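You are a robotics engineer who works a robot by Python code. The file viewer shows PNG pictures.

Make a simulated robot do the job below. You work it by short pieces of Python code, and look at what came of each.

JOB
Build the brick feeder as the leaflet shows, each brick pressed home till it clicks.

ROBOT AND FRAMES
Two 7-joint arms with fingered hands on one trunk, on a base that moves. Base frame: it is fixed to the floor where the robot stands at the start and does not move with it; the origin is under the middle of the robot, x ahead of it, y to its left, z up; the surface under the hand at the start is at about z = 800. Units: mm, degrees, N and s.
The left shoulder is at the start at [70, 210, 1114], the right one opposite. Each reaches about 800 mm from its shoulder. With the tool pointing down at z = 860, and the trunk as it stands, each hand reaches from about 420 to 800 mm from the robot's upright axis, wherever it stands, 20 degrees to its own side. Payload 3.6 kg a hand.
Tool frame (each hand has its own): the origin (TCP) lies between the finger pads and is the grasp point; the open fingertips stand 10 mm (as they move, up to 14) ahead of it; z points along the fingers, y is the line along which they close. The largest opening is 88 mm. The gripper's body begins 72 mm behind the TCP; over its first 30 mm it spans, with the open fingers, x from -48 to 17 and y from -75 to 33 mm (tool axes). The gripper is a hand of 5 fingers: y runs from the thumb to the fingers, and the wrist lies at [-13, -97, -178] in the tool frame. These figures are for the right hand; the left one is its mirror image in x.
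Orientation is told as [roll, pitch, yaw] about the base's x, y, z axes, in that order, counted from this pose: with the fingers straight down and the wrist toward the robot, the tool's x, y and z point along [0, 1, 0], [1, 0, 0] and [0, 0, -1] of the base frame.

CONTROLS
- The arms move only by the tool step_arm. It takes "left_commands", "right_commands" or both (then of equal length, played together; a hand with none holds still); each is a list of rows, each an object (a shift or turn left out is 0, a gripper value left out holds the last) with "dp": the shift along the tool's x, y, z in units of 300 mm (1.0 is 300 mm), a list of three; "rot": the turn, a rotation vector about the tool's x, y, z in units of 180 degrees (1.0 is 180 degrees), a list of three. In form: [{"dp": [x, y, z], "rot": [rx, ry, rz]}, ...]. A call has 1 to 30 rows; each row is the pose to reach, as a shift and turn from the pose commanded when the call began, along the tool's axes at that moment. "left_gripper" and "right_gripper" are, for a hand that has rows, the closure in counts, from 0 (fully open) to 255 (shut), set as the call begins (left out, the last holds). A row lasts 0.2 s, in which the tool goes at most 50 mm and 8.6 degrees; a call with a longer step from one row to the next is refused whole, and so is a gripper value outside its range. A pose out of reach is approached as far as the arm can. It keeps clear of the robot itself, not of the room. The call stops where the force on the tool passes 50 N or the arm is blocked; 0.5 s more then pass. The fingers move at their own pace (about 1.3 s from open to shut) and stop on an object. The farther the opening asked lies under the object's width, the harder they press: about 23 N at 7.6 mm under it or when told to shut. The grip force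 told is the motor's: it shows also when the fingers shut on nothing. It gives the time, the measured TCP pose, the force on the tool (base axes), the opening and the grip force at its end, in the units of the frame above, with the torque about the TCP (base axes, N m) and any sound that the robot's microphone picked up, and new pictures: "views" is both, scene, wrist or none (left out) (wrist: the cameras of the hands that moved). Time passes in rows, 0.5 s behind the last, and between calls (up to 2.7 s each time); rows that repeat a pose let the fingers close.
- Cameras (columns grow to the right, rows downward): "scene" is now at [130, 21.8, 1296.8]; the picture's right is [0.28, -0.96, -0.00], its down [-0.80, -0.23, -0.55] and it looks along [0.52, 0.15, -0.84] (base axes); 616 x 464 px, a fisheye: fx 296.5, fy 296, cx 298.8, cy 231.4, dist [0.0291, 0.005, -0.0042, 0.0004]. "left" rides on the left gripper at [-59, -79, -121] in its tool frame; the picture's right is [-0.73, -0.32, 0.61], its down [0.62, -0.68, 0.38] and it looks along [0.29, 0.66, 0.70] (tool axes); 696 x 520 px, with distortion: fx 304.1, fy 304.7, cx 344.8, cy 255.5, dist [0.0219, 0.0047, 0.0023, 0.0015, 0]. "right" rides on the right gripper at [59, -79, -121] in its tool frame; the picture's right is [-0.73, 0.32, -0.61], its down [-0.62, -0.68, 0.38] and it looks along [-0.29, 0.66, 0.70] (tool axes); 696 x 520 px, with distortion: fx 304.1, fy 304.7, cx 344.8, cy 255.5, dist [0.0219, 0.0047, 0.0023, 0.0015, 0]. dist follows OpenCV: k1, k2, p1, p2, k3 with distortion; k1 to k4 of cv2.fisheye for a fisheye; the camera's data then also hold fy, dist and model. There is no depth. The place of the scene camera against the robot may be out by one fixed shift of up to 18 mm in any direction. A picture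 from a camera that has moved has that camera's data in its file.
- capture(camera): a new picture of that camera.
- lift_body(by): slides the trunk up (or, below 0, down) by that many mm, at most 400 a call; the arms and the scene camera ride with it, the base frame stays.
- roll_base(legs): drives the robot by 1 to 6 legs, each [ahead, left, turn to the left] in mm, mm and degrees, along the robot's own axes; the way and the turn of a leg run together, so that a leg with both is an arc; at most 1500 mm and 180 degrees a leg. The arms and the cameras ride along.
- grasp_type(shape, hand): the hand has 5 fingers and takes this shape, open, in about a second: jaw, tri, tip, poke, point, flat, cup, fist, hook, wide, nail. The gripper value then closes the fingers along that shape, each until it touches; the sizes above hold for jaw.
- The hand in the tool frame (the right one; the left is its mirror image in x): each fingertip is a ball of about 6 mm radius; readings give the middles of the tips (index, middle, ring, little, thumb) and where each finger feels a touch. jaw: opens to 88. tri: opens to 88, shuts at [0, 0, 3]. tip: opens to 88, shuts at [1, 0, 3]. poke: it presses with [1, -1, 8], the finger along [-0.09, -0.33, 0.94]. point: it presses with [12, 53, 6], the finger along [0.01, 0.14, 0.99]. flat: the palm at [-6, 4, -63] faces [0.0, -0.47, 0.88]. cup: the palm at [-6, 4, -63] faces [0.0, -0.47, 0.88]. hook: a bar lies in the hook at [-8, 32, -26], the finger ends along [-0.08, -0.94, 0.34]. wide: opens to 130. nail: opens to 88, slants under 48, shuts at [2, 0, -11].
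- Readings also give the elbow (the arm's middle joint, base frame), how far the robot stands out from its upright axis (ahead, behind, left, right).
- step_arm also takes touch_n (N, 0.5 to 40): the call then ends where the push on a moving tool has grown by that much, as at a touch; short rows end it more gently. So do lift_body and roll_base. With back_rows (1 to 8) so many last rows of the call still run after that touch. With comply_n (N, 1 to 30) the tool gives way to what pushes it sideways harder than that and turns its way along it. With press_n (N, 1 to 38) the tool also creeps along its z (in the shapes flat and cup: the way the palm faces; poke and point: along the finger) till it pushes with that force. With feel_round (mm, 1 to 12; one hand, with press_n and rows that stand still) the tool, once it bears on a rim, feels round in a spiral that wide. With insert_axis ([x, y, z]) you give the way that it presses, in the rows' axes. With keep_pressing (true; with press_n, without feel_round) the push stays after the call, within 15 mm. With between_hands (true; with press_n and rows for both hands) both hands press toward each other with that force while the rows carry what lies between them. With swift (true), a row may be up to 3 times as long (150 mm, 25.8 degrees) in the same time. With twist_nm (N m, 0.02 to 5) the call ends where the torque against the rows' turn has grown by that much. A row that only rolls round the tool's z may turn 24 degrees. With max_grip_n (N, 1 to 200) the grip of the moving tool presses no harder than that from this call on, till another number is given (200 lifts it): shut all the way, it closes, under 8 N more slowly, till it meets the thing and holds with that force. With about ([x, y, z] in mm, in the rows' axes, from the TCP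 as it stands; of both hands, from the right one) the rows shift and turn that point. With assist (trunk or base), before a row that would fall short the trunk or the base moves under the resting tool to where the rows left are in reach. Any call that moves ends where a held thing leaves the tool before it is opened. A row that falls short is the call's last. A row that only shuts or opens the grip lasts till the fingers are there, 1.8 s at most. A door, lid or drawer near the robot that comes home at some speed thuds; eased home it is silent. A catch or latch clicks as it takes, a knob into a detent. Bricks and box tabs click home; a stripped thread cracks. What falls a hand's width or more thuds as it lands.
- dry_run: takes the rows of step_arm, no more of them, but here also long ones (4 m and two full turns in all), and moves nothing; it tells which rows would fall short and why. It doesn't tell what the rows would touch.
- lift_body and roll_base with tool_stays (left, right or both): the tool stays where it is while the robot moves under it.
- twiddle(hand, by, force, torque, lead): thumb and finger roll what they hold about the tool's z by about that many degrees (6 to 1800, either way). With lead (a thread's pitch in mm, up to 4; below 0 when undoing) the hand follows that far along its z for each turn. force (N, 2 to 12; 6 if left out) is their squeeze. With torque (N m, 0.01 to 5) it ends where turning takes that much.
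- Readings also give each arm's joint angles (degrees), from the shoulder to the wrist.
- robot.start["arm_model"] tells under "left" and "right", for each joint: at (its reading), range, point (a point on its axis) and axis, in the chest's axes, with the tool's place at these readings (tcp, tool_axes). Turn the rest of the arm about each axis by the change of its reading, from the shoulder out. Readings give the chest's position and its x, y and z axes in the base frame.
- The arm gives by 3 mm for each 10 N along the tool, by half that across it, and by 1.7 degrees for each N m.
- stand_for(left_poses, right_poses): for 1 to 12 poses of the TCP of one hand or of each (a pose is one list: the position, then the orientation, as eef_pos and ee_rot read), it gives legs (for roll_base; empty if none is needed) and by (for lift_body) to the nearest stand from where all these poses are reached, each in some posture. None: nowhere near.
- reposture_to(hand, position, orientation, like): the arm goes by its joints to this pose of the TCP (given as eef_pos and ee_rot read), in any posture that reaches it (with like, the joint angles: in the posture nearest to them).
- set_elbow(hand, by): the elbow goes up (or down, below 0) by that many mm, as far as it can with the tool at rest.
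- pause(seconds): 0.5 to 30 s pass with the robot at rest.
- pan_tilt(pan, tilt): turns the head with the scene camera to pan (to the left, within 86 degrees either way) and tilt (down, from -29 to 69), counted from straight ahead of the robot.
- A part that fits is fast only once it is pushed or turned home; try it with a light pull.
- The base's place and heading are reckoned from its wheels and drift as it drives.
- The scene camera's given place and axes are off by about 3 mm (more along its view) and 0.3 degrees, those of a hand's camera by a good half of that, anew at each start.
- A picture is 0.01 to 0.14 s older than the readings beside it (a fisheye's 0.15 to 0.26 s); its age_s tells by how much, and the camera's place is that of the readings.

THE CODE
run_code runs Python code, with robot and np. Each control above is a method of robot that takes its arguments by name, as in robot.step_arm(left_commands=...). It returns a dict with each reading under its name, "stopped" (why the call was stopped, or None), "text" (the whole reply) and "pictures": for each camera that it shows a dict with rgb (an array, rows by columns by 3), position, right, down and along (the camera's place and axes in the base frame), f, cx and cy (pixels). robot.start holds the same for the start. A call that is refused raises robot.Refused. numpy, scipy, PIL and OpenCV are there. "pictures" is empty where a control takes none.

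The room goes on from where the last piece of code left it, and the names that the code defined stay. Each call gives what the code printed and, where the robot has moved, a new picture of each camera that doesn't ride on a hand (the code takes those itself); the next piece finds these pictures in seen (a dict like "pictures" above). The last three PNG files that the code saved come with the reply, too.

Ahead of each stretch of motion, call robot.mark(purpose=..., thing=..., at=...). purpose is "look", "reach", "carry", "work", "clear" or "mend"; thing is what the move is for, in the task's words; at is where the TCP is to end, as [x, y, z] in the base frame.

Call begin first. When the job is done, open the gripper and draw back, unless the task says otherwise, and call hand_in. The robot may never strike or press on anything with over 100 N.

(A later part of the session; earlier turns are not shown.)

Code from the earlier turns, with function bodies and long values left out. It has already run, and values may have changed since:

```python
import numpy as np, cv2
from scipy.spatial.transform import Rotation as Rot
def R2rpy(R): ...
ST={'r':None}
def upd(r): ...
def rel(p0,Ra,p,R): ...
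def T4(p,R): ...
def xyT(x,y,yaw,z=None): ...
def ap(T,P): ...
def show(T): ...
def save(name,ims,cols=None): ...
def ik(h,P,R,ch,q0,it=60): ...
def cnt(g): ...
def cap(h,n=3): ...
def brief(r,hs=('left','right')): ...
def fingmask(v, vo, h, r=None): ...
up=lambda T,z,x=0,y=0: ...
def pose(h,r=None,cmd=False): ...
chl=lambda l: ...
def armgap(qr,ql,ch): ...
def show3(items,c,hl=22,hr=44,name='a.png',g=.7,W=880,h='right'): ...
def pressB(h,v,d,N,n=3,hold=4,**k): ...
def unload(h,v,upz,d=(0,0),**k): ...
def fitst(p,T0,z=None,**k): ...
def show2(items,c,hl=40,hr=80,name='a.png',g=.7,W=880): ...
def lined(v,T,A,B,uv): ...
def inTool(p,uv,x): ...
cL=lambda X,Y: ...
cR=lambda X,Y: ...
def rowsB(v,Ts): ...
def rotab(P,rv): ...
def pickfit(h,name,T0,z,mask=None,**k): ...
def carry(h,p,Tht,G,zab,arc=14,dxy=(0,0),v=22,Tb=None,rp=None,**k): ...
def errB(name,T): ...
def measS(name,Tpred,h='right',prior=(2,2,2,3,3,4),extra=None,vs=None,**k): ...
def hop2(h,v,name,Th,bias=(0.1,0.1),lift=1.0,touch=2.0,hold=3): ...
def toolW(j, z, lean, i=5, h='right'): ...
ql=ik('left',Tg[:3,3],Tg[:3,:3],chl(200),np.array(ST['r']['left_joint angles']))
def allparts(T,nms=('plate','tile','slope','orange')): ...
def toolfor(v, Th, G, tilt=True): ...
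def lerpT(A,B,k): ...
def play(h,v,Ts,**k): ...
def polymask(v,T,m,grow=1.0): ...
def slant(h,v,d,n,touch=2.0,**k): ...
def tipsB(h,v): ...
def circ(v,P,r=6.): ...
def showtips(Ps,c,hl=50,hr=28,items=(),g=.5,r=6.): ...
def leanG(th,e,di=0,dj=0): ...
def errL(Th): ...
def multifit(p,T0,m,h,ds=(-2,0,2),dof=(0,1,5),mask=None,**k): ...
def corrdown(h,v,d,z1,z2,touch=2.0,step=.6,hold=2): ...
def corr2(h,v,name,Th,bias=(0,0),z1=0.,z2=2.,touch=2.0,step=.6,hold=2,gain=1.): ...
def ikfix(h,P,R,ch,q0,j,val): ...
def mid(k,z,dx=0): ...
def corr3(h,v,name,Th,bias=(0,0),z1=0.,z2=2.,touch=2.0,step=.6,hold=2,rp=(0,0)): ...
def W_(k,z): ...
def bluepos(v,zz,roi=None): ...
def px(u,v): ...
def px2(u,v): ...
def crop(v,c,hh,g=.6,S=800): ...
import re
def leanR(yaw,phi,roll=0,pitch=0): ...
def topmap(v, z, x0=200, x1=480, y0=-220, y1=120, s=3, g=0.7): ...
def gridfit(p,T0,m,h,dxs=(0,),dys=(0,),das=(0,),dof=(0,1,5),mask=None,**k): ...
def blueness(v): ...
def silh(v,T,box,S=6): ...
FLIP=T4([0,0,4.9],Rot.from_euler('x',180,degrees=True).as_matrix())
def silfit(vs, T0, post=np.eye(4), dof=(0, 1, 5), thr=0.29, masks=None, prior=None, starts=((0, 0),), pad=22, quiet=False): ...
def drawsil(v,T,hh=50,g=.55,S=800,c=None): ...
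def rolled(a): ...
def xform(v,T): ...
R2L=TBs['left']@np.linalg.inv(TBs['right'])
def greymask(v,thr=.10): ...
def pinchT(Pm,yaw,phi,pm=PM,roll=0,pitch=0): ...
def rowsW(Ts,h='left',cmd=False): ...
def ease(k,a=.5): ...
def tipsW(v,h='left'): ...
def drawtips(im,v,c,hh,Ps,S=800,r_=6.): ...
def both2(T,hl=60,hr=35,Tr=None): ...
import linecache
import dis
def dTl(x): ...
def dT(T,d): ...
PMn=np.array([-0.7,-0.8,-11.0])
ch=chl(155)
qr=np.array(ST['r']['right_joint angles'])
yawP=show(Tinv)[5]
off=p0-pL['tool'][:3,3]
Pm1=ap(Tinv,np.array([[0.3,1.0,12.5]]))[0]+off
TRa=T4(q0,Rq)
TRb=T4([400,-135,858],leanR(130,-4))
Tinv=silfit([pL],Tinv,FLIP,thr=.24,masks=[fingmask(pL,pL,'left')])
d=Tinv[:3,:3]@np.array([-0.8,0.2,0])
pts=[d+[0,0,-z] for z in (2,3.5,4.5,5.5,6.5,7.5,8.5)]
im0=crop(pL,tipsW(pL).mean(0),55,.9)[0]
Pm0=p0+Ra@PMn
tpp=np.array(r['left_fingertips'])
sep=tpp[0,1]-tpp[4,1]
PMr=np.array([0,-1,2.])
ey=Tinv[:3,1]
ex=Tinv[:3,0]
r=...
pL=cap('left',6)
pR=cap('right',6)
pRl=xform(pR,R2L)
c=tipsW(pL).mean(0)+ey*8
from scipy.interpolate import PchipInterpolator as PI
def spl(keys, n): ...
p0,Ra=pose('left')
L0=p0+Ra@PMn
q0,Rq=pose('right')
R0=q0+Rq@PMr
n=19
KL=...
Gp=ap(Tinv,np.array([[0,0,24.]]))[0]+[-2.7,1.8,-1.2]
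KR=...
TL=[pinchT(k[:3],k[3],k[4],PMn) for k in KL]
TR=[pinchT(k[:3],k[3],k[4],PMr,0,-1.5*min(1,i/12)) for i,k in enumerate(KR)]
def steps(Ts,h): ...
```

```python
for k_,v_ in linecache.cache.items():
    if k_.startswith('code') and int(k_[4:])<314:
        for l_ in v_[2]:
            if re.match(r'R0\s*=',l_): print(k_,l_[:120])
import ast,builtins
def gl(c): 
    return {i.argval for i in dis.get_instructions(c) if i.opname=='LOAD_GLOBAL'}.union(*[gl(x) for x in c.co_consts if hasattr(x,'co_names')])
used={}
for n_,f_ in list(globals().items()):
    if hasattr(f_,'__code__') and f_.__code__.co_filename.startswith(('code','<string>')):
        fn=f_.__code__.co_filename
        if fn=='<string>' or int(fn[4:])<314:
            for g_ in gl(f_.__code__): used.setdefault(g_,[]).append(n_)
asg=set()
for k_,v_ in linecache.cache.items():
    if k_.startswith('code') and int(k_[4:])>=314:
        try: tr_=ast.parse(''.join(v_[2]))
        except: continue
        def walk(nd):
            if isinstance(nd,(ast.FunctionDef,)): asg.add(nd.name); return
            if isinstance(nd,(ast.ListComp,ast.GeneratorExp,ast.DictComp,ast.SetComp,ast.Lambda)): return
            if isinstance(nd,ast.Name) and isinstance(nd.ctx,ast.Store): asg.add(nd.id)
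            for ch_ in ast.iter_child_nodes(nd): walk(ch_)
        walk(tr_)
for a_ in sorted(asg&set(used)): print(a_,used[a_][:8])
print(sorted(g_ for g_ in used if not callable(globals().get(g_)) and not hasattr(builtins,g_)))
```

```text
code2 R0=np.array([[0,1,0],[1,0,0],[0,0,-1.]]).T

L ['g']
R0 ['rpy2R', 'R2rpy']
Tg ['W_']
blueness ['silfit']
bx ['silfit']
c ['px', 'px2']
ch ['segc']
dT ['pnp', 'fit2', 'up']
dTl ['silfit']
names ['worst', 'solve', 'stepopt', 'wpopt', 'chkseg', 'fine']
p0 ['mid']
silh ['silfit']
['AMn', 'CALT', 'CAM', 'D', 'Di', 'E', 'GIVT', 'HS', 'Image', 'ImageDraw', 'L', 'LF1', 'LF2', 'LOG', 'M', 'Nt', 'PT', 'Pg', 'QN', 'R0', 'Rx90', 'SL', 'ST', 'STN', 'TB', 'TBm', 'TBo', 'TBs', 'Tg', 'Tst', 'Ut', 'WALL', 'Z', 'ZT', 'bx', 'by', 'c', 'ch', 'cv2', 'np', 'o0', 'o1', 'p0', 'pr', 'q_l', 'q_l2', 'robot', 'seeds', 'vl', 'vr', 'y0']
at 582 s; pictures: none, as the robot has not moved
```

```python
R0=np.array([[0,1,0],[1,0,0],[0,0,-1.]]).T
p0,Ra=pose('left'); Ls=p0+Ra@PMn; q0,Rq=pose('right'); Rs=q0+Rq@PMr
n=19
KL=spl([(0,*Ls,yawP,-68),(2,*(Ls+[0,0,10]),yawP,-68),(4,*(Ls+[-22,14,32]),yawP,-66),(8,215,85,868,-48,-45),(14,228,122,880,-55,-12),(19,228,122,880,-55,-12)],n)
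Gp=ap(Tinv,np.array([[0,0,24.]]))[0]+[-2.7,1.8,-1.2]
KR=spl([(0,*Rs,135.6,-9),(3,*(Rs+[6,0,10]),135.6,-9),(6,*(Rs+[8,-4,18]),129,-7),(12,*(Gp+[8,4,14]),87,-2),(17,*(Gp+[0,0,3]),51,0),(19,*Gp,yawP+90,0)],n)
TL=[pinchT(k[:3],k[3],k[4],PMn) for k in KL]; TR=[pinchT(k[:3],k[3],k[4],PMr,0,-1.5*min(1,i/12)) for i,k in enumerate(KR)]
print(steps(TL,'left'),steps(TR,'right'))
ch=chl(155); ql=np.array(ST['r']['left_joint angles']); qr=np.array(ST['r']['right_joint angles'])
print('now',np.round(armgap(qr,ql,ch).min()))
for i in range(0,n,2):
    ol=ik('left',TL[i][:3,3],TL[i][:3,:3],ch,ql); ql=ol[0]; orr=ik('right',TR[i][:3,3],TR[i][:3,:3],ch,qr); qr=orr[0]
    print(i,np.round(ql).astype(int),round(ol[1]),np.round(qr).astype(int),round(orr[1]),np.round(armgap(qr,ql,ch).min()))
print(robot.dry_run(left_commands=rowsW(TL),right_commands=rowsW(TR,'right'))['text'][:700])
```

```text
(np.float64(28.621470347698043), np.float64(7.362231933732175)) (np.float64(4.95194770575973), np.float64(8.369488831707228))
now 19.0
0 [  1  26 -61  99 -65 -43  14] 38 [  65    6 -103   58  119  -55  -74] 26 22.0
2 [ -4  26 -55 105 -62 -39   6] 39 [  66    6 -103   58  119  -56  -74] 25 23.0
4 [ -7  34 -52 115 -50 -40   1] 29 [  67   10 -103   64  117  -52  -69] 29 18.0
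6 [ -3  49 -50 123 -24 -38  -2] 21 [  66   14 -101   72  110  -45  -58] 36 31.0
8 [  8  59 -54 124   3 -34  -6] 20 [  63   20 -100   83   90  -36  -32] 43 43.0
10 [ 28  65 -67 120  40 -31 -21] 24 [ 60  24 -99  94  57 -34   9] 47 53.0
12 [ 41  64 -75 113  70 -33 -39] 31 [ 52  25 -93 100  32 -44  34] 37 62.0
14 [ 42  64 -75 112  74 -34 -42] 32 [ 51  23 -96 102  17 -55  60] 26 68.0
16 [ 42  64 -75 112  74 -34 -42] 32 [  55   19 -102  102   12  -63   78] 18 71.0
18 [ 42  64 -75 112  74 -34 -42] 32 [  58   17 -107  101   12  -66   87] 15 72.0
every row is in reach
left fingertips at the last pose, as now bent (base frame): [[239.0, 106.0, 878.0], [229.0, 125.0, 910.0], [236.0, 134.0, 919.0], [244.0, 139.0, 927.0], [219.0, 137.0, 879.0]]
right fingertips at the last pose, as now bent (base frame): [[278.0, -6.0, 821.0], [278.0, -17.0, 867.0], [286.0, -29.0, 874.0], [293.0, -36.0, 879.0], [271.0, -14.0, 822.0]]
at 582 s; pictures: scene
```

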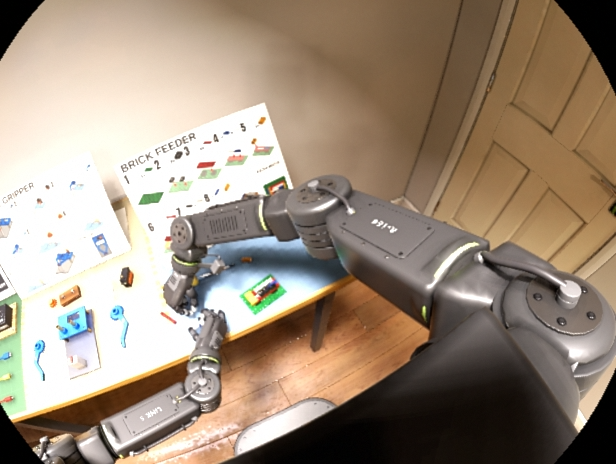

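```python
KL=spl([(0,*Ls,yawP,-68),(2,*(Ls+[0,0,10]),yawP,-68),(4,*(Ls+[-24,14,30]),yawP,-67),(8,192,72,866,-47,-54),(14,222,128,880,-55,-12),(19,222,128,880,-55,-12)],n)
TL=[pinchT(k[:3],k[3],k[4],PMn) for k in KL]; print(steps(TL,'left'))
robot.mark(purpose='mend',thing='blue 1x4 plate',at=[float(x) for x in TR[-1][:3,3]])
r=upd(robot.step_arm(left_commands=rowsW(TL),right_commands=rowsW(TR,'right'),left_gripper=cnt(39),right_gripper=cnt(10),swift=True)); brief(r)
pL=cap('left',8); pR=cap('right',8)
Tr=silfit([pR],up(np.linalg.inv(R2L)@Tinv,0),FLIP,thr=.24,starts=((0,0),(0,-3),(3,0),(0,3)),masks=[fingmask(pR,pR,'right')])
print(np.round(ap(np.linalg.inv(Tr),tipsW(pR,'right')),1),'off',pose('right')[0]-pR['tool'][:3,3])
def bothR(T,hr=55,hl=35):
    c=ap(T,np.array([[0,0,2.]]))[0]; w=xform(pL,np.linalg.inv(R2L))
    save('a.png',[drawtips(drawsil(pR,T,hr,.8,c=c),pR,c,hr,tipsW(pR,'right')),crop(w,c,hl,.8)[0]])
bothR(Tr@FLIP)
```

```text
(np.float64(28.8380224049249), np.float64(9.677867575761645))
t=587.6 stopped=None
 left pos [226.2, 129.6, 866.5] rot [12.1, 0.0, -55.1] F [0.2, -0.1, 0.5] M [-0.01, -0.01, -0.01] gap 39.1 grip 0.1 q [49, 60, -80, 104, 84, -34, -51]
   tips [[-1.2, 25.9, -10.6], [7.0, -2.8, -40.0], [-1.0, -25.5, -10.4]]
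 right pos [275.7, -8.4, 823.4] rot [0.1, -1.7, 46.1] F [-0.4, 0.5, 0.6] M [0.02, -0.02, 0.01] gap 10.5 grip 0.0 q [49, 19, -94, 98, 10, -66, 76]
   tips [[1.5, 11.5, 3.0], [-7.5, -2.4, -39.9], [0.5, -12.7, 1.6]]
  > stops so far: 1
silfit [275.77 -10.85 798.64   0.16  -0.07 -38.94] score 259 of [891]
[[ -4.3  14.2  21.4]
 [ -5.4 -10.   22.2]] off [ 1.37 -1.89  0.64]
at 588 s; pictures: scene, a.png
```

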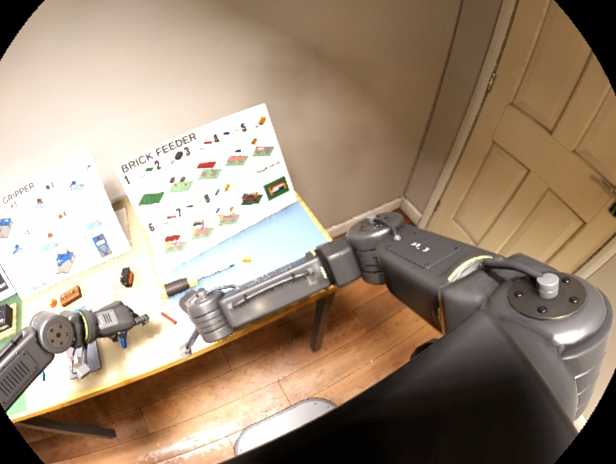

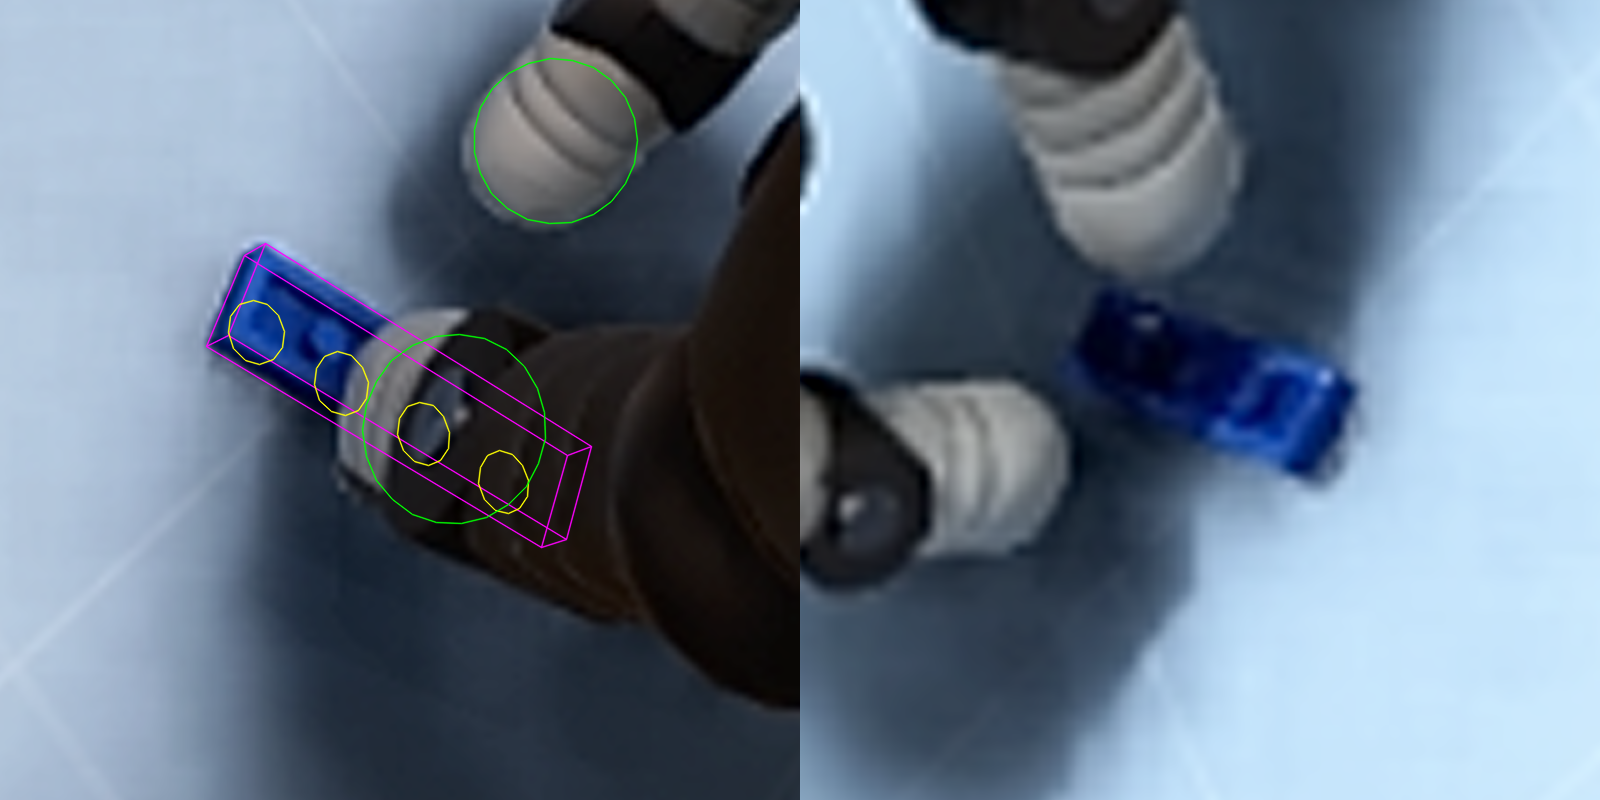

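```python
Tl_=silfit([pL],Tinv,FLIP,thr=.26,starts=((0,0),(0,-3),(3,0)))
yawP=show(Tl_)[5]
Tr=silfit([pR],xyT(Tr[0,3],Tr[1,3],yawP,798.6),FLIP,dof=(0,1),thr=.24,masks=[fingmask(pR,pR,'right')])
tI=ap(np.linalg.inv(Tr),tipsW(pR,'right')); print(np.round(tI,1))
q0,Rq=pose('right'); tipI=np.array([0.8,11.5,3.0]); PI0=q0+Rq@tipI
tI0=ap(np.linalg.inv(Tr)@pR['tool'],np.array([tipI]))[0]
d=Tr[:3,:3]@(np.array([0,4.8,14.8])-tI0); y0_=R2rpy(Rq)[2]
TR=[pinchT(PI0+d*k,y0_+(yawP+90-y0_)*k,0,tipI,0,-1.7) for k in (.25,.6,.88,1)]
r=upd(robot.step_arm(right_commands=rowsW(TR,'right'))); brief(r,('right',))
pL=cap('left',8); pR=cap('right',8)
Tr=silfit([pR],Tr,FLIP,dof=(0,1),thr=.24,masks=[fingmask(pR,pR,'right')])
print(np.round(ap(np.linalg.inv(Tr),tipsW(pR,'right')),1),'off',pose('right')[0]-pR['tool'][:3,3])
bothR(Tr@FLIP)
```

```text
silfit [278.43 -13.85 799.8    0.     0.   -36.58] score 221 of [241]
silfit [276.01 -10.53 798.6    0.     0.   -36.58] score 257 of [884]
[[ -3.8  13.9  21.5]
 [ -5.8 -10.3  22.2]]
t=588.8 stopped=None
 right pos [272.1, -21.2, 816.4] rot [0.0, -1.4, 53.1] F [0.4, 0.5, -0.2] M [-0.02, -0.02, -0.02] gap 10.5 grip 0.0 q [51, 22, -97, 99, 12, -60, 72]
   tips [[1.5, 11.5, 3.0], [-7.5, -2.4, -39.9], [0.5, -12.7, 1.6]]
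  > stops so far: 1
silfit [274.45 -11.35 798.6    0.     0.   -36.58] score 574 of [862]
[[ -0.3   3.3  15.1]
 [  0.6 -20.9  15.9]] off [ 1.66 -2.57 -0.01]
at 589 s; pictures: scene, a.png
```

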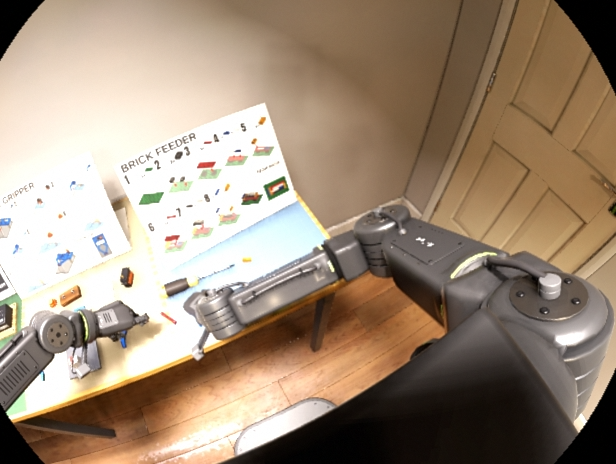

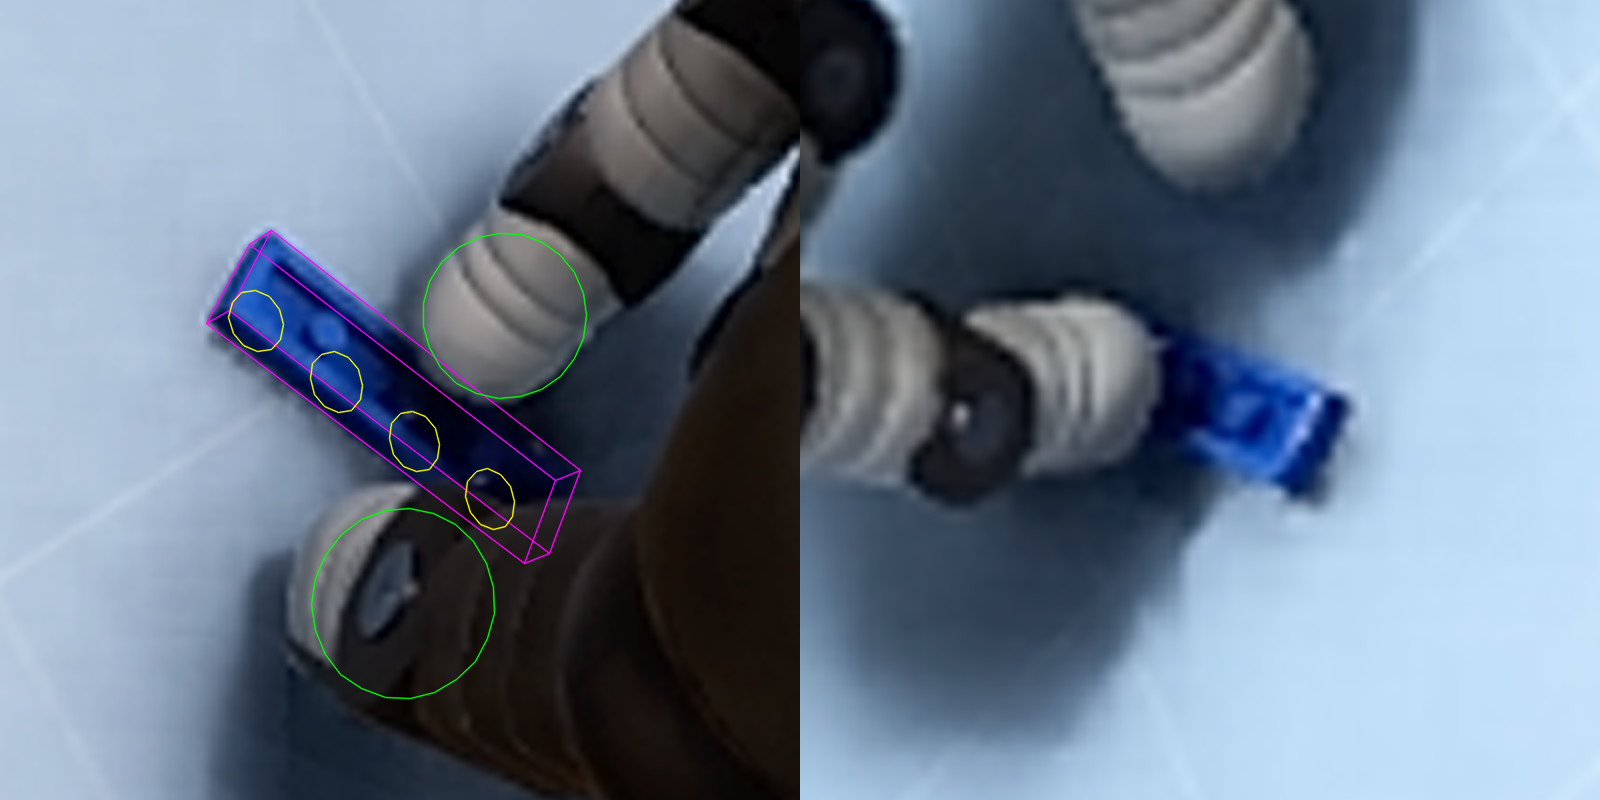

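```python
Tl_=silfit([pL],Tl_,FLIP,dof=(0,1),thr=.26,masks=[greymask(pL,.05)])
print(np.round(ap(np.linalg.inv(Tl_),np.array([pL['position']])),0))
c=Tl_[:3,3]+[0,0,8]
im=drawsil(pL,Tl_@FLIP,30,.8,1000,c=c)
im=drawtips(im,pL,c,30,ap(Tl_,np.array([[-0.3,3.3,15.1],[0.6,-20.9,15.9]])),1000)
save('a.png',[im])
```

```text
silfit [278.58 -13.6  799.8    0.     0.   -36.58] score 138 of [241]
[[-228.   29.  173.]]
at 589 s; pictures: a.png
```

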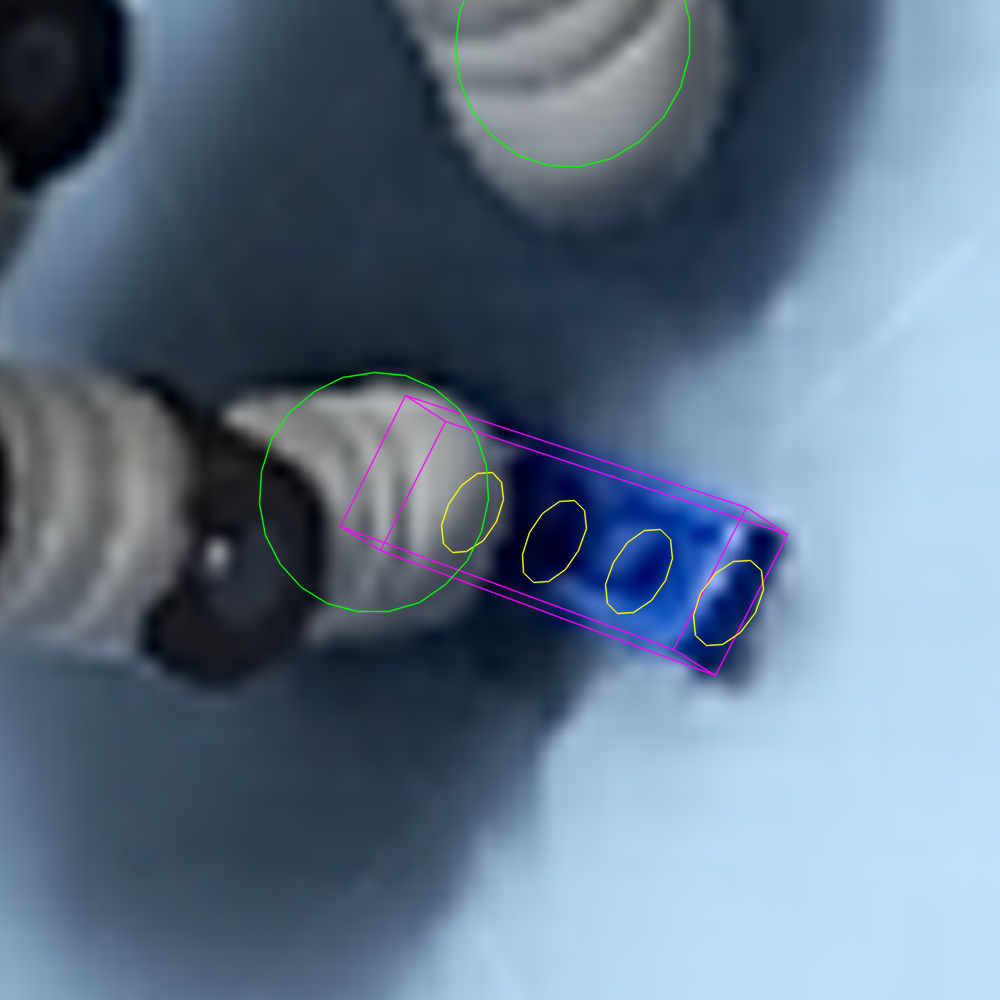

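```python
q0,Rq=pose('right'); eyr=Tr[:3,1]
pts=[(1.2,1.0),(1.3,2.2),(1.3,3.2),(1.4,4.2),(1.7,5.2),(2.0,6.2),(2.3,7.2),(2.5,8.2),(2.6,9.2),(2.6,10.2)]
r=upd(robot.step_arm(right_commands=[rel(q0,Rq,q0+eyr*y+[0,0,-z],Rq) for y,z in pts],touch_n=2.0)); brief(r,('right',))
pL=cap('left',8); pR=cap('right',8)
print(np.round(ap(np.linalg.inv(Tr),tipsW(pR,'right')),1),'off',pose('right')[0]-pR['tool'][:3,3])
save('a.png',[crop(pR,Tr[:3,3]+[0,0,3],45,.7)[0],crop(pL,Tl_[:3,3]+[0,0,4],28,.7)[0]])
```

```text
t=591.0 stopped=stopped in row 9 (right hand): the force on the tool changed by as much as was asked; the commanded pose now lies on the row's line, as far along as the tool got
 right pos [275.2, -18.2, 810.5] rot [-0.1, -1.4, 53.0] F [-0.1, 0.4, -0.2] M [0.0, 0.0, 0.01] gap 10.2 grip 0.1 q [50, 21, -97, 98, 11, -59, 72]
   tips [[0.7, 11.3, 4.2], [-7.5, -2.4, -39.9], [0.5, -12.7, 1.6]]
  > right_touch: [[0.9, 6.0, 7.0], -, -, -, -]
  > stops so far: 1
[[  0.9   7.1   7.3]
 [  1.  -16.9   9.3]] off [ 2.07 -2.52  0.72]
at 591 s; pictures: scene, a.png
```

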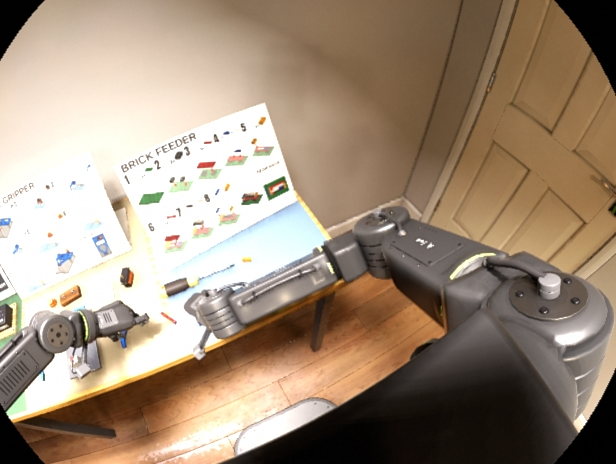

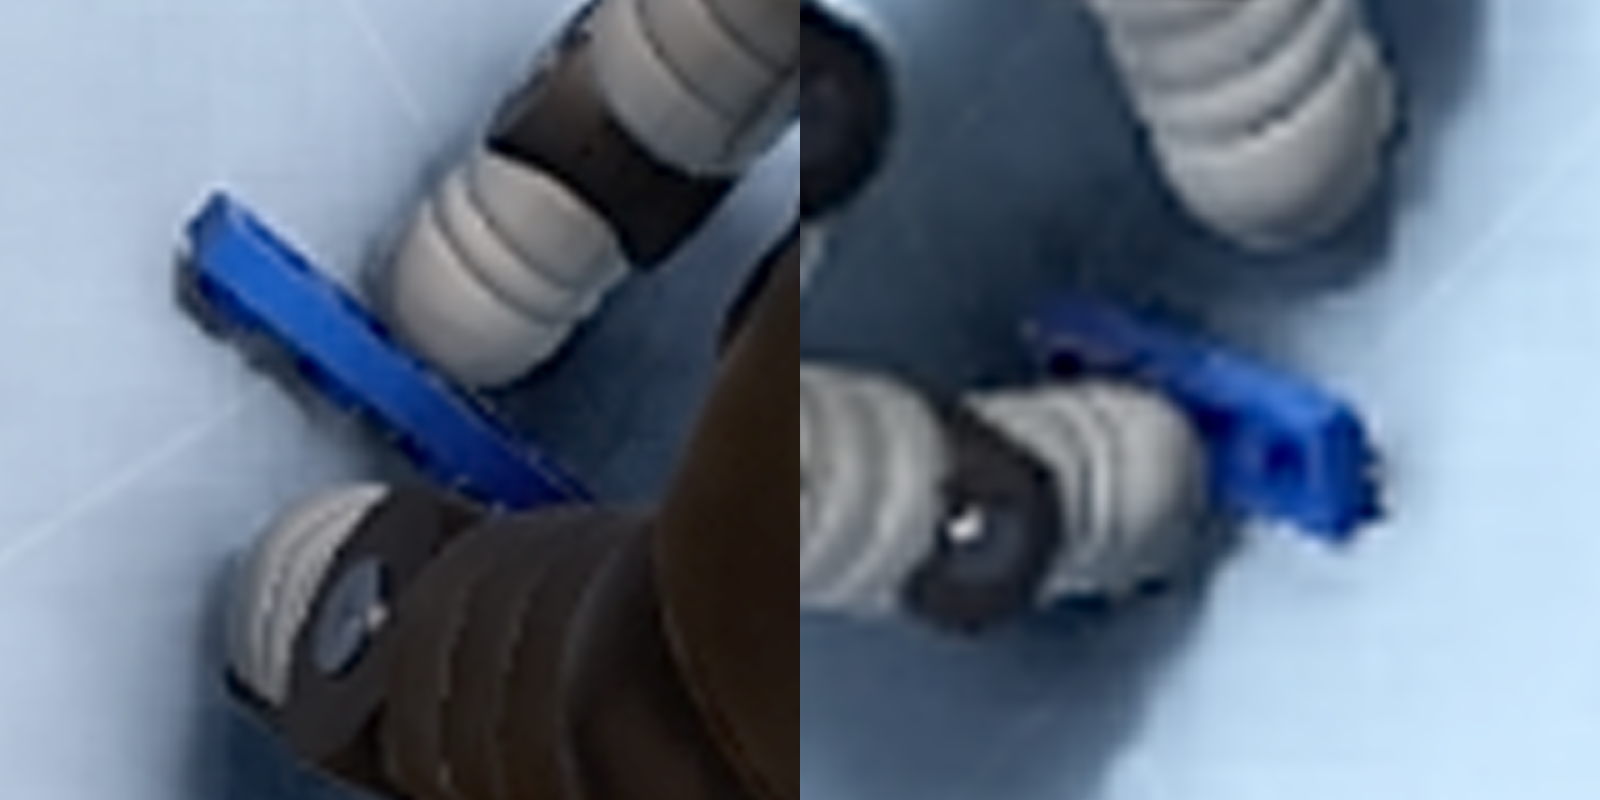

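```python
Ts1=silfit([pR],Tr,rolled(133),dof=(0,1,5),thr=.24,masks=[fingmask(pR,pR,'right')]); print('slant pose',show(np.linalg.inv(Tr)@Ts1),np.round(ap(np.linalg.inv(Ts1),tipsW(pR,'right')),1).tolist())
q0,Rq=pose('right'); PI0=q0+Rq@tipI; yR=R2rpy(Rq)[2]
TR=[pinchT(PI0+eyr*y+[0,0,z],yR,0,tipI,0,pt) for y,z,pt in ((1.2,.6,-1.7),(3,.3,-2.5),(4.8,-.5,-3.2),(5.5,-.8,-3.5))]
r=upd(robot.step_arm(right_commands=rowsW(TR,'right'))); brief(r,('right',))
pL=cap('left',8); pR=cap('right',8)
Ts1=silfit([pR],Ts1,rolled(133),dof=(0,1,5),thr=.24,masks=[fingmask(pR,pR,'right')]); print(np.round(ap(np.linalg.inv(Ts1),tipsW(pR,'right')),1).tolist())
save('a.png',[drawsil(pR,Ts1@rolled(133),45,.7),crop(pL,Tl_[:3,3]+[0,0,4],28,.7)[0]])
```

```text
silfit [274.82 -10.3  798.6    0.     0.   -33.12] score 380 of [613]
slant pose [-0.32  1.07  0.    0.    0.    3.46] [[1.6, 6.0, 7.3], [0.2, -18.0, 9.3]]
t=592.3 stopped=None
 right pos [277.2, -12.7, 811.9] rot [0.3, -3.7, 53.3] F [-0.5, -1.5, 4.1] M [-0.05, 0.09, 0.04] gap 10.3 grip 0.1 q [49, 21, -97, 97, 8, -57, 73]
   tips [[0.7, 11.3, 4.2], [-7.5, -2.4, -39.9], [-0.2, -12.6, 3.1]]
  > right_touch: [-, -, -, -, [2.2, -16.5, 10.3]]
  > stops so far: 1
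silfit [275.96 -10.04 798.6    0.     0.   -41.02] score 272 of [615]
[[-1.1, 11.4, 9.6], [1.5, -12.4, 9.1]]
at 592 s; pictures: scene, a.png
```

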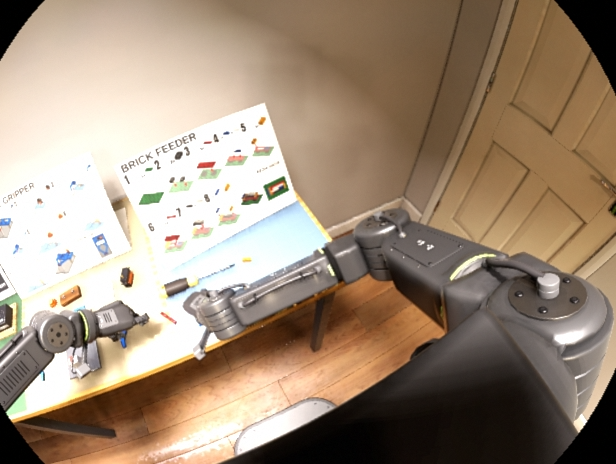

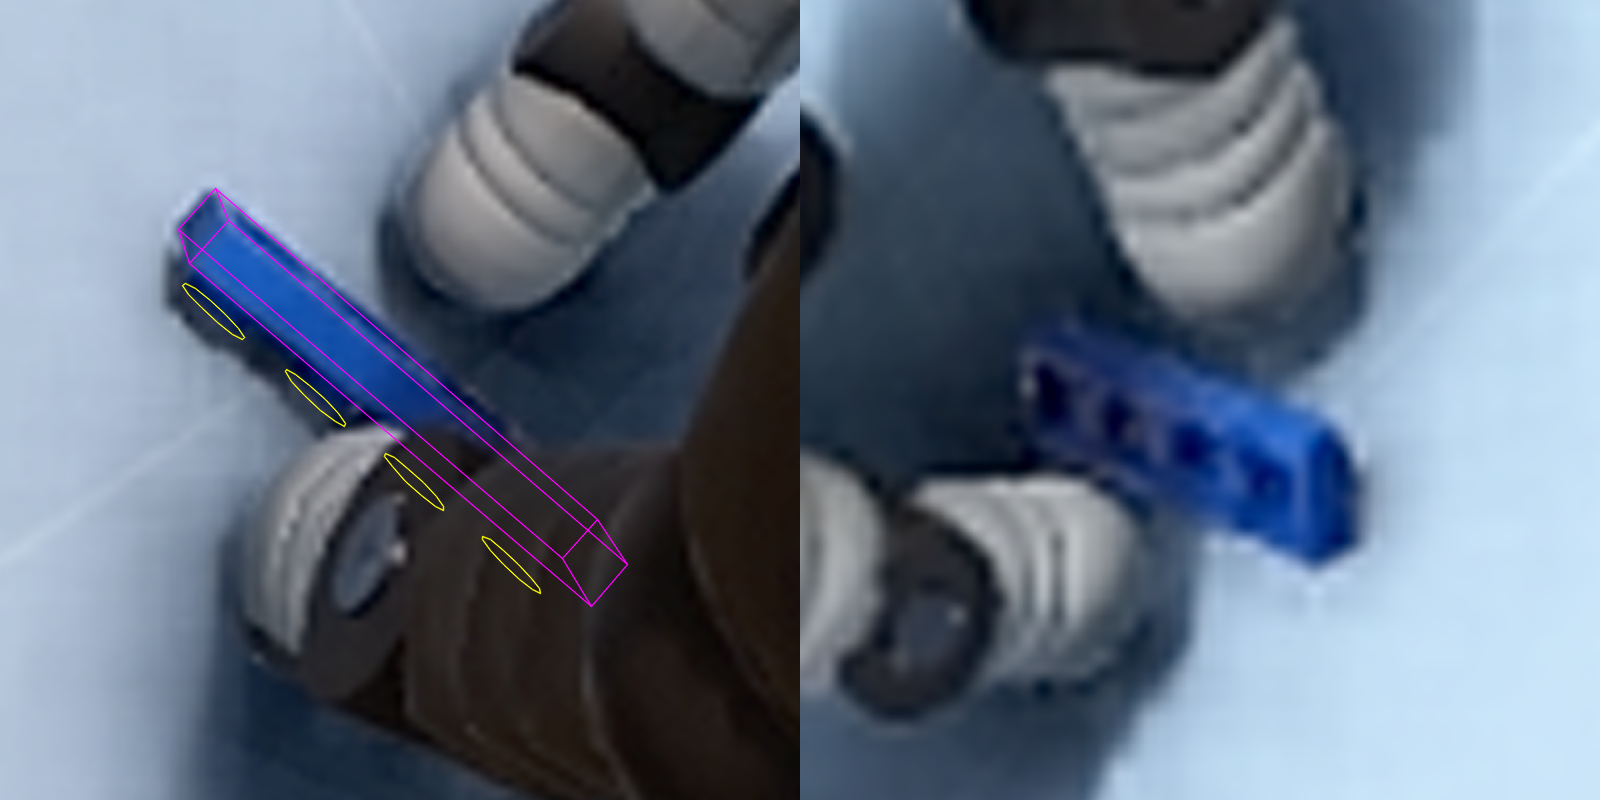

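```python
q0,Rq=pose('right')
pts=[(1.0,0.3),(4,.6),(9,1.3),(13.5,2.2),(16,3.0)]
r=upd(robot.step_arm(right_commands=[rel(q0,Rq,q0+eyr*y+[0,0,z+1.0],Rq) for y,z in pts])); brief(r,('right',))
pL=cap('left',8); pR=cap('right',8)
save('a.png',[crop(pR,Tr[:3,3]+eyr*10+[0,0,3],50,.7)[0],crop(pL,Tl_[:3,3]+eyr*10+[0,0,4],30,.7)[0]])
```

```text
t=594.2 stopped=None
 right pos [289.1, -0.8, 814.1] rot [0.3, -3.8, 53.1] F [0.5, 0.0, 0.2] M [0.0, -0.01, -0.01] gap 9.4 grip 0.1 q [50, 19, -96, 94, 10, -56, 72]
   tips [[0.7, 11.3, 4.2], [-7.5, -2.4, -39.9], [0.2, -12.5, 2.4]]
  > stops so far: 1
at 594 s; pictures: scene, a.png
```

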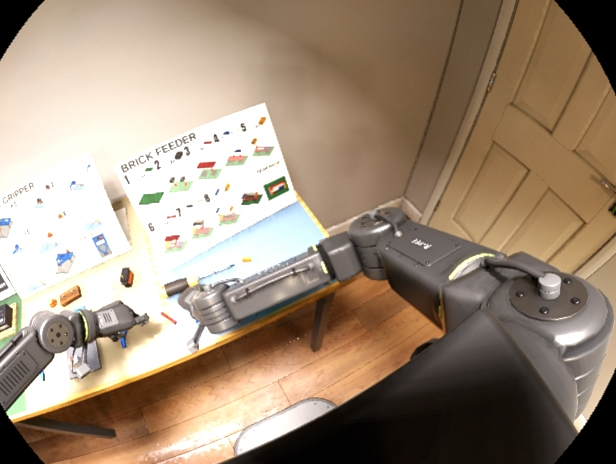

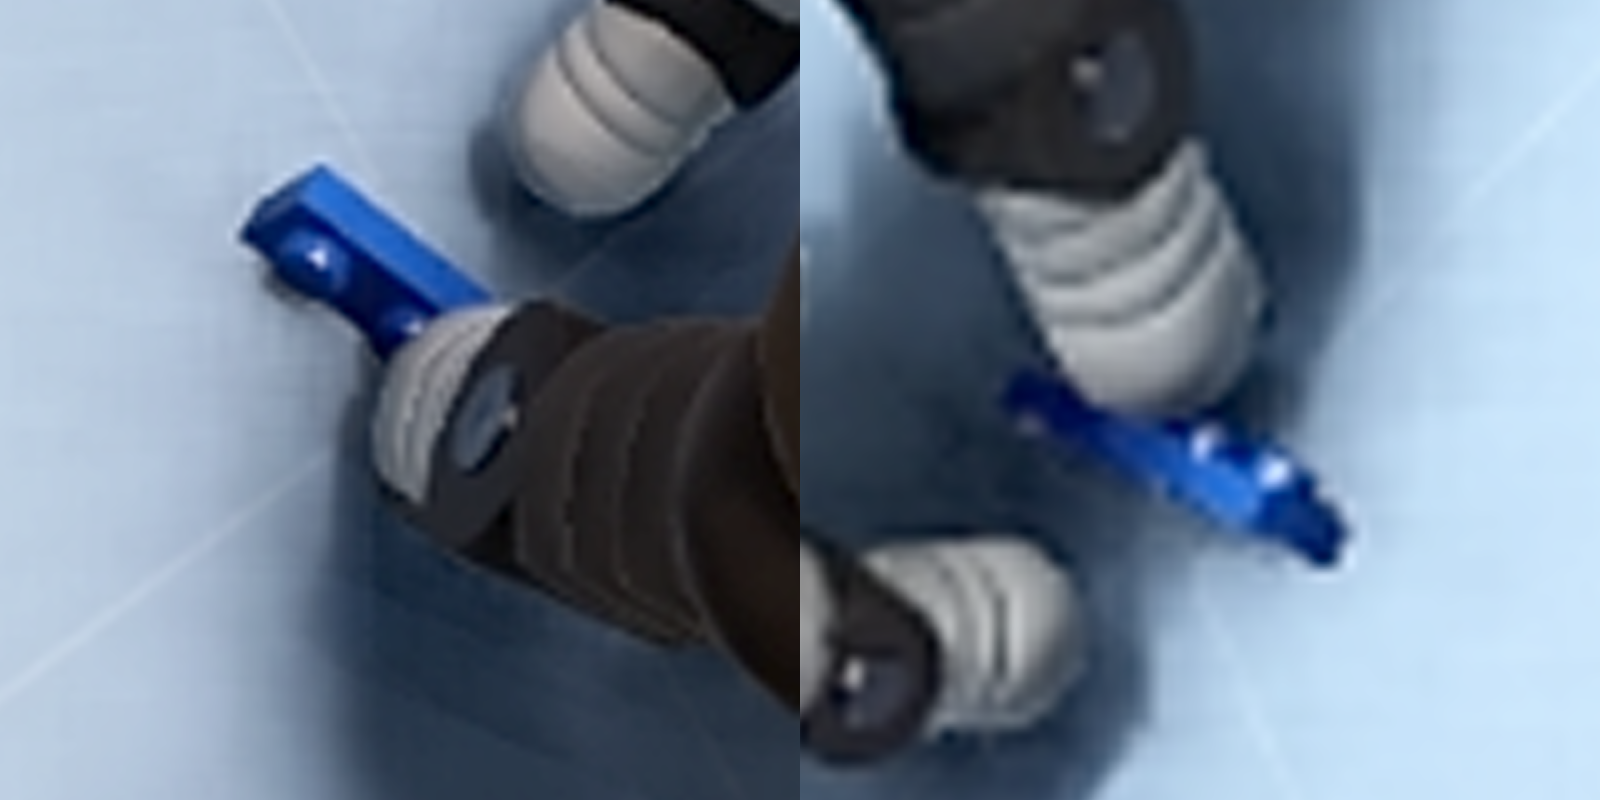

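```python
outs=[];o2=[]
for a in (90,75,60):
    Ts2=silfit([pR],Tr@T4([0,12,0],np.eye(3)),rolled(a),dof=(0,1,5),thr=.24,masks=[fingmask(pR,pR,'right')]); 
    Tl2=silfit([pL],Tl_@T4([0,12,0],np.eye(3)),rolled(a),dof=(0,1,5),thr=.26,masks=[greymask(pL,.05)])
    print(a,np.round(ap(np.linalg.inv(Ts2),tipsW(pR,'right')),1).tolist())
    outs.append(drawsil(pR,Ts2@rolled(a),40,.7,600)); o2.append(drawsil(pL,Tl2@rolled(a),22,.7,600))
save('a.png',outs); save('b.png',o2); print(pose('right')[0]-pR['tool'][:3,3])
```

```text
silfit [285.67  -0.63 798.6    0.     0.   -39.34] score 281 of [856]
silfit [288.45  -2.62 799.8    0.     0.   -36.2 ] score 129 of [163]
90 [[-1.5, 14.1, 13.2], [0.0, -9.8, 13.5]]
silfit [285.07  -1.3  798.6    0.     0.   -43.08] score 248 of [962]
silfit [288.09  -2.87 799.8    0.     0.   -38.95] score 127 of [176]
75 [[-2.4, 14.8, 13.2], [0.7, -8.8, 13.5]]
silfit [284.87  -1.37 798.6    0.     0.   -43.77] score 227 of [1013]
silfit [288.4   -3.57 799.8    0.     0.   -39.12] score 123 of [199]
60 [[-2.5, 15.0, 13.2], [0.9, -8.6, 13.5]]
[ 2.05 -2.33 -1.19]
at 594 s; pictures: a.png, b.png
```

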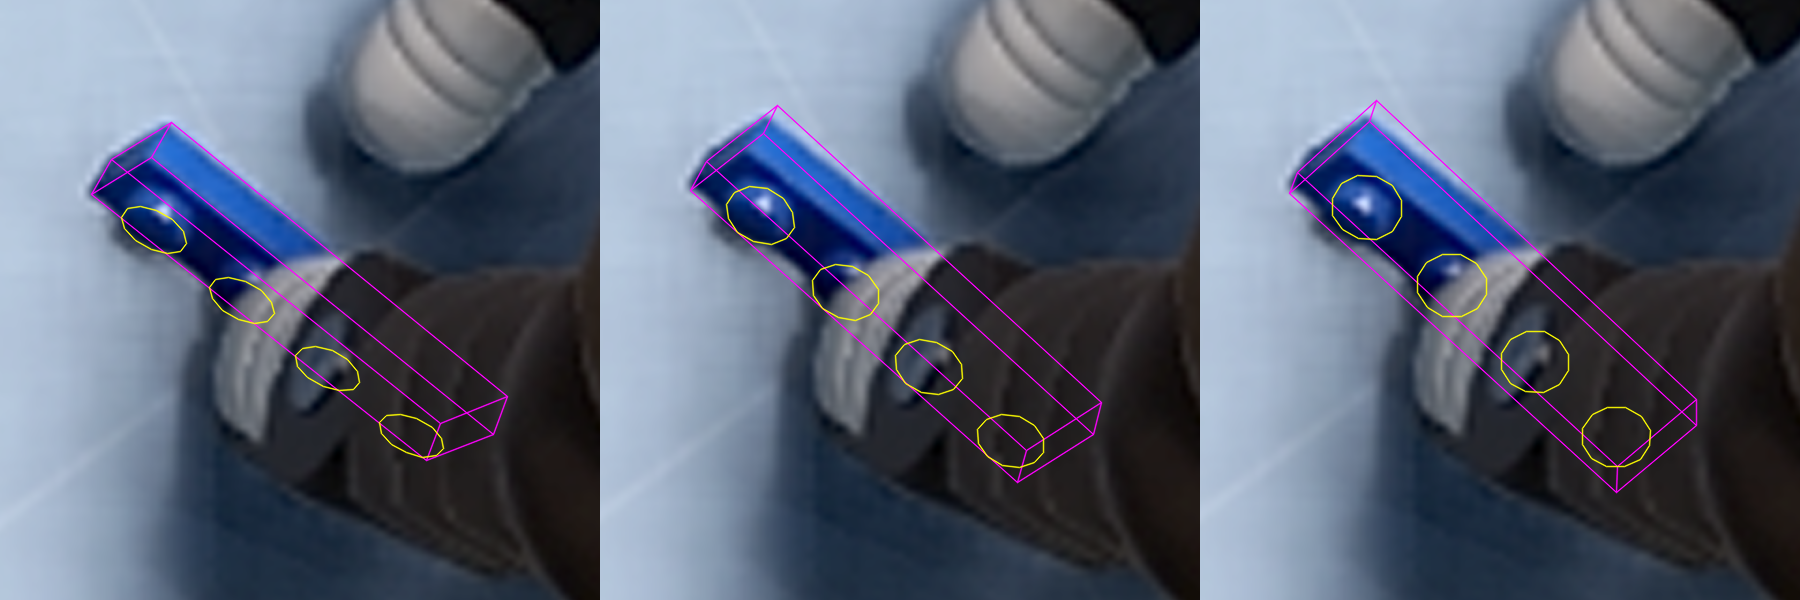

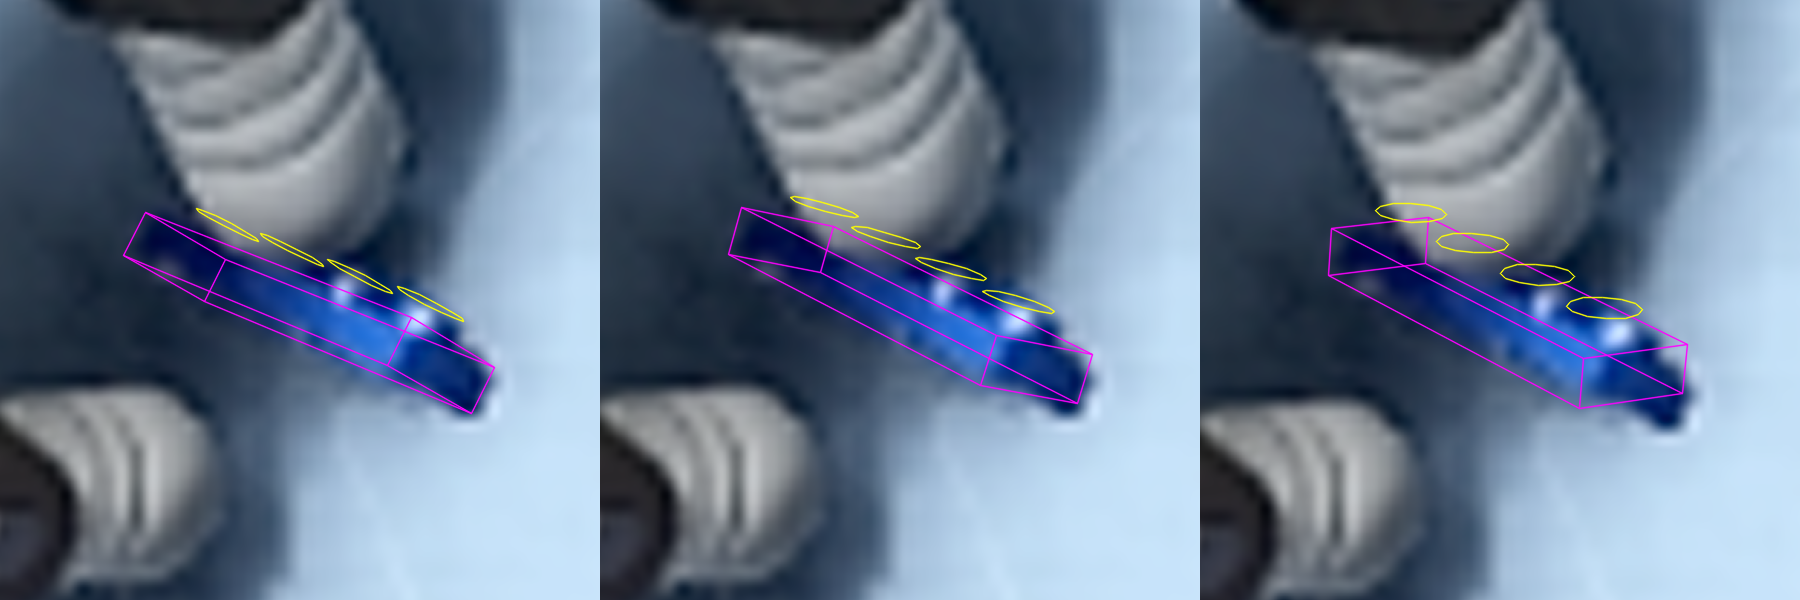

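```python
q0,Rq=pose('right')
pts=[(-.5,-.6),(-1,-1.1),(-1,-1.1),(36,-.3),(20,9),(16,15),(14,17)]
r=upd(robot.step_arm(right_commands=[rel(q0,Rq,q0+eyr*y+[0,0,z],Rq) for y,z in pts],right_gripper=cnt(16))); brief(r,('right',))
pL=cap('left',8); pR=cap('right',8)
save('a.png',[crop(pR,Tr[:3,3]+eyr*30+[0,0,3],70,.7)[0],crop(pL,Tl_[:3,3]+eyr*30+[0,0,4],45,.7)[0]])
```

```text
t=596.2 stopped=None
 right pos [297.3, 11.6, 831.1] rot [0.3, -3.8, 53.1] F [-0.4, -0.1, -0.3] M [0.01, 0.01, -0.01] gap 14.5 grip 0.0 q [53, 18, -96, 94, 14, -57, 71]
   tips [[0.1, 12.7, 4.0], [-7.5, -2.4, -39.9], [0.3, -15.2, 2.1]]
  > stops so far: 1
at 596 s; pictures: scene, a.png
```

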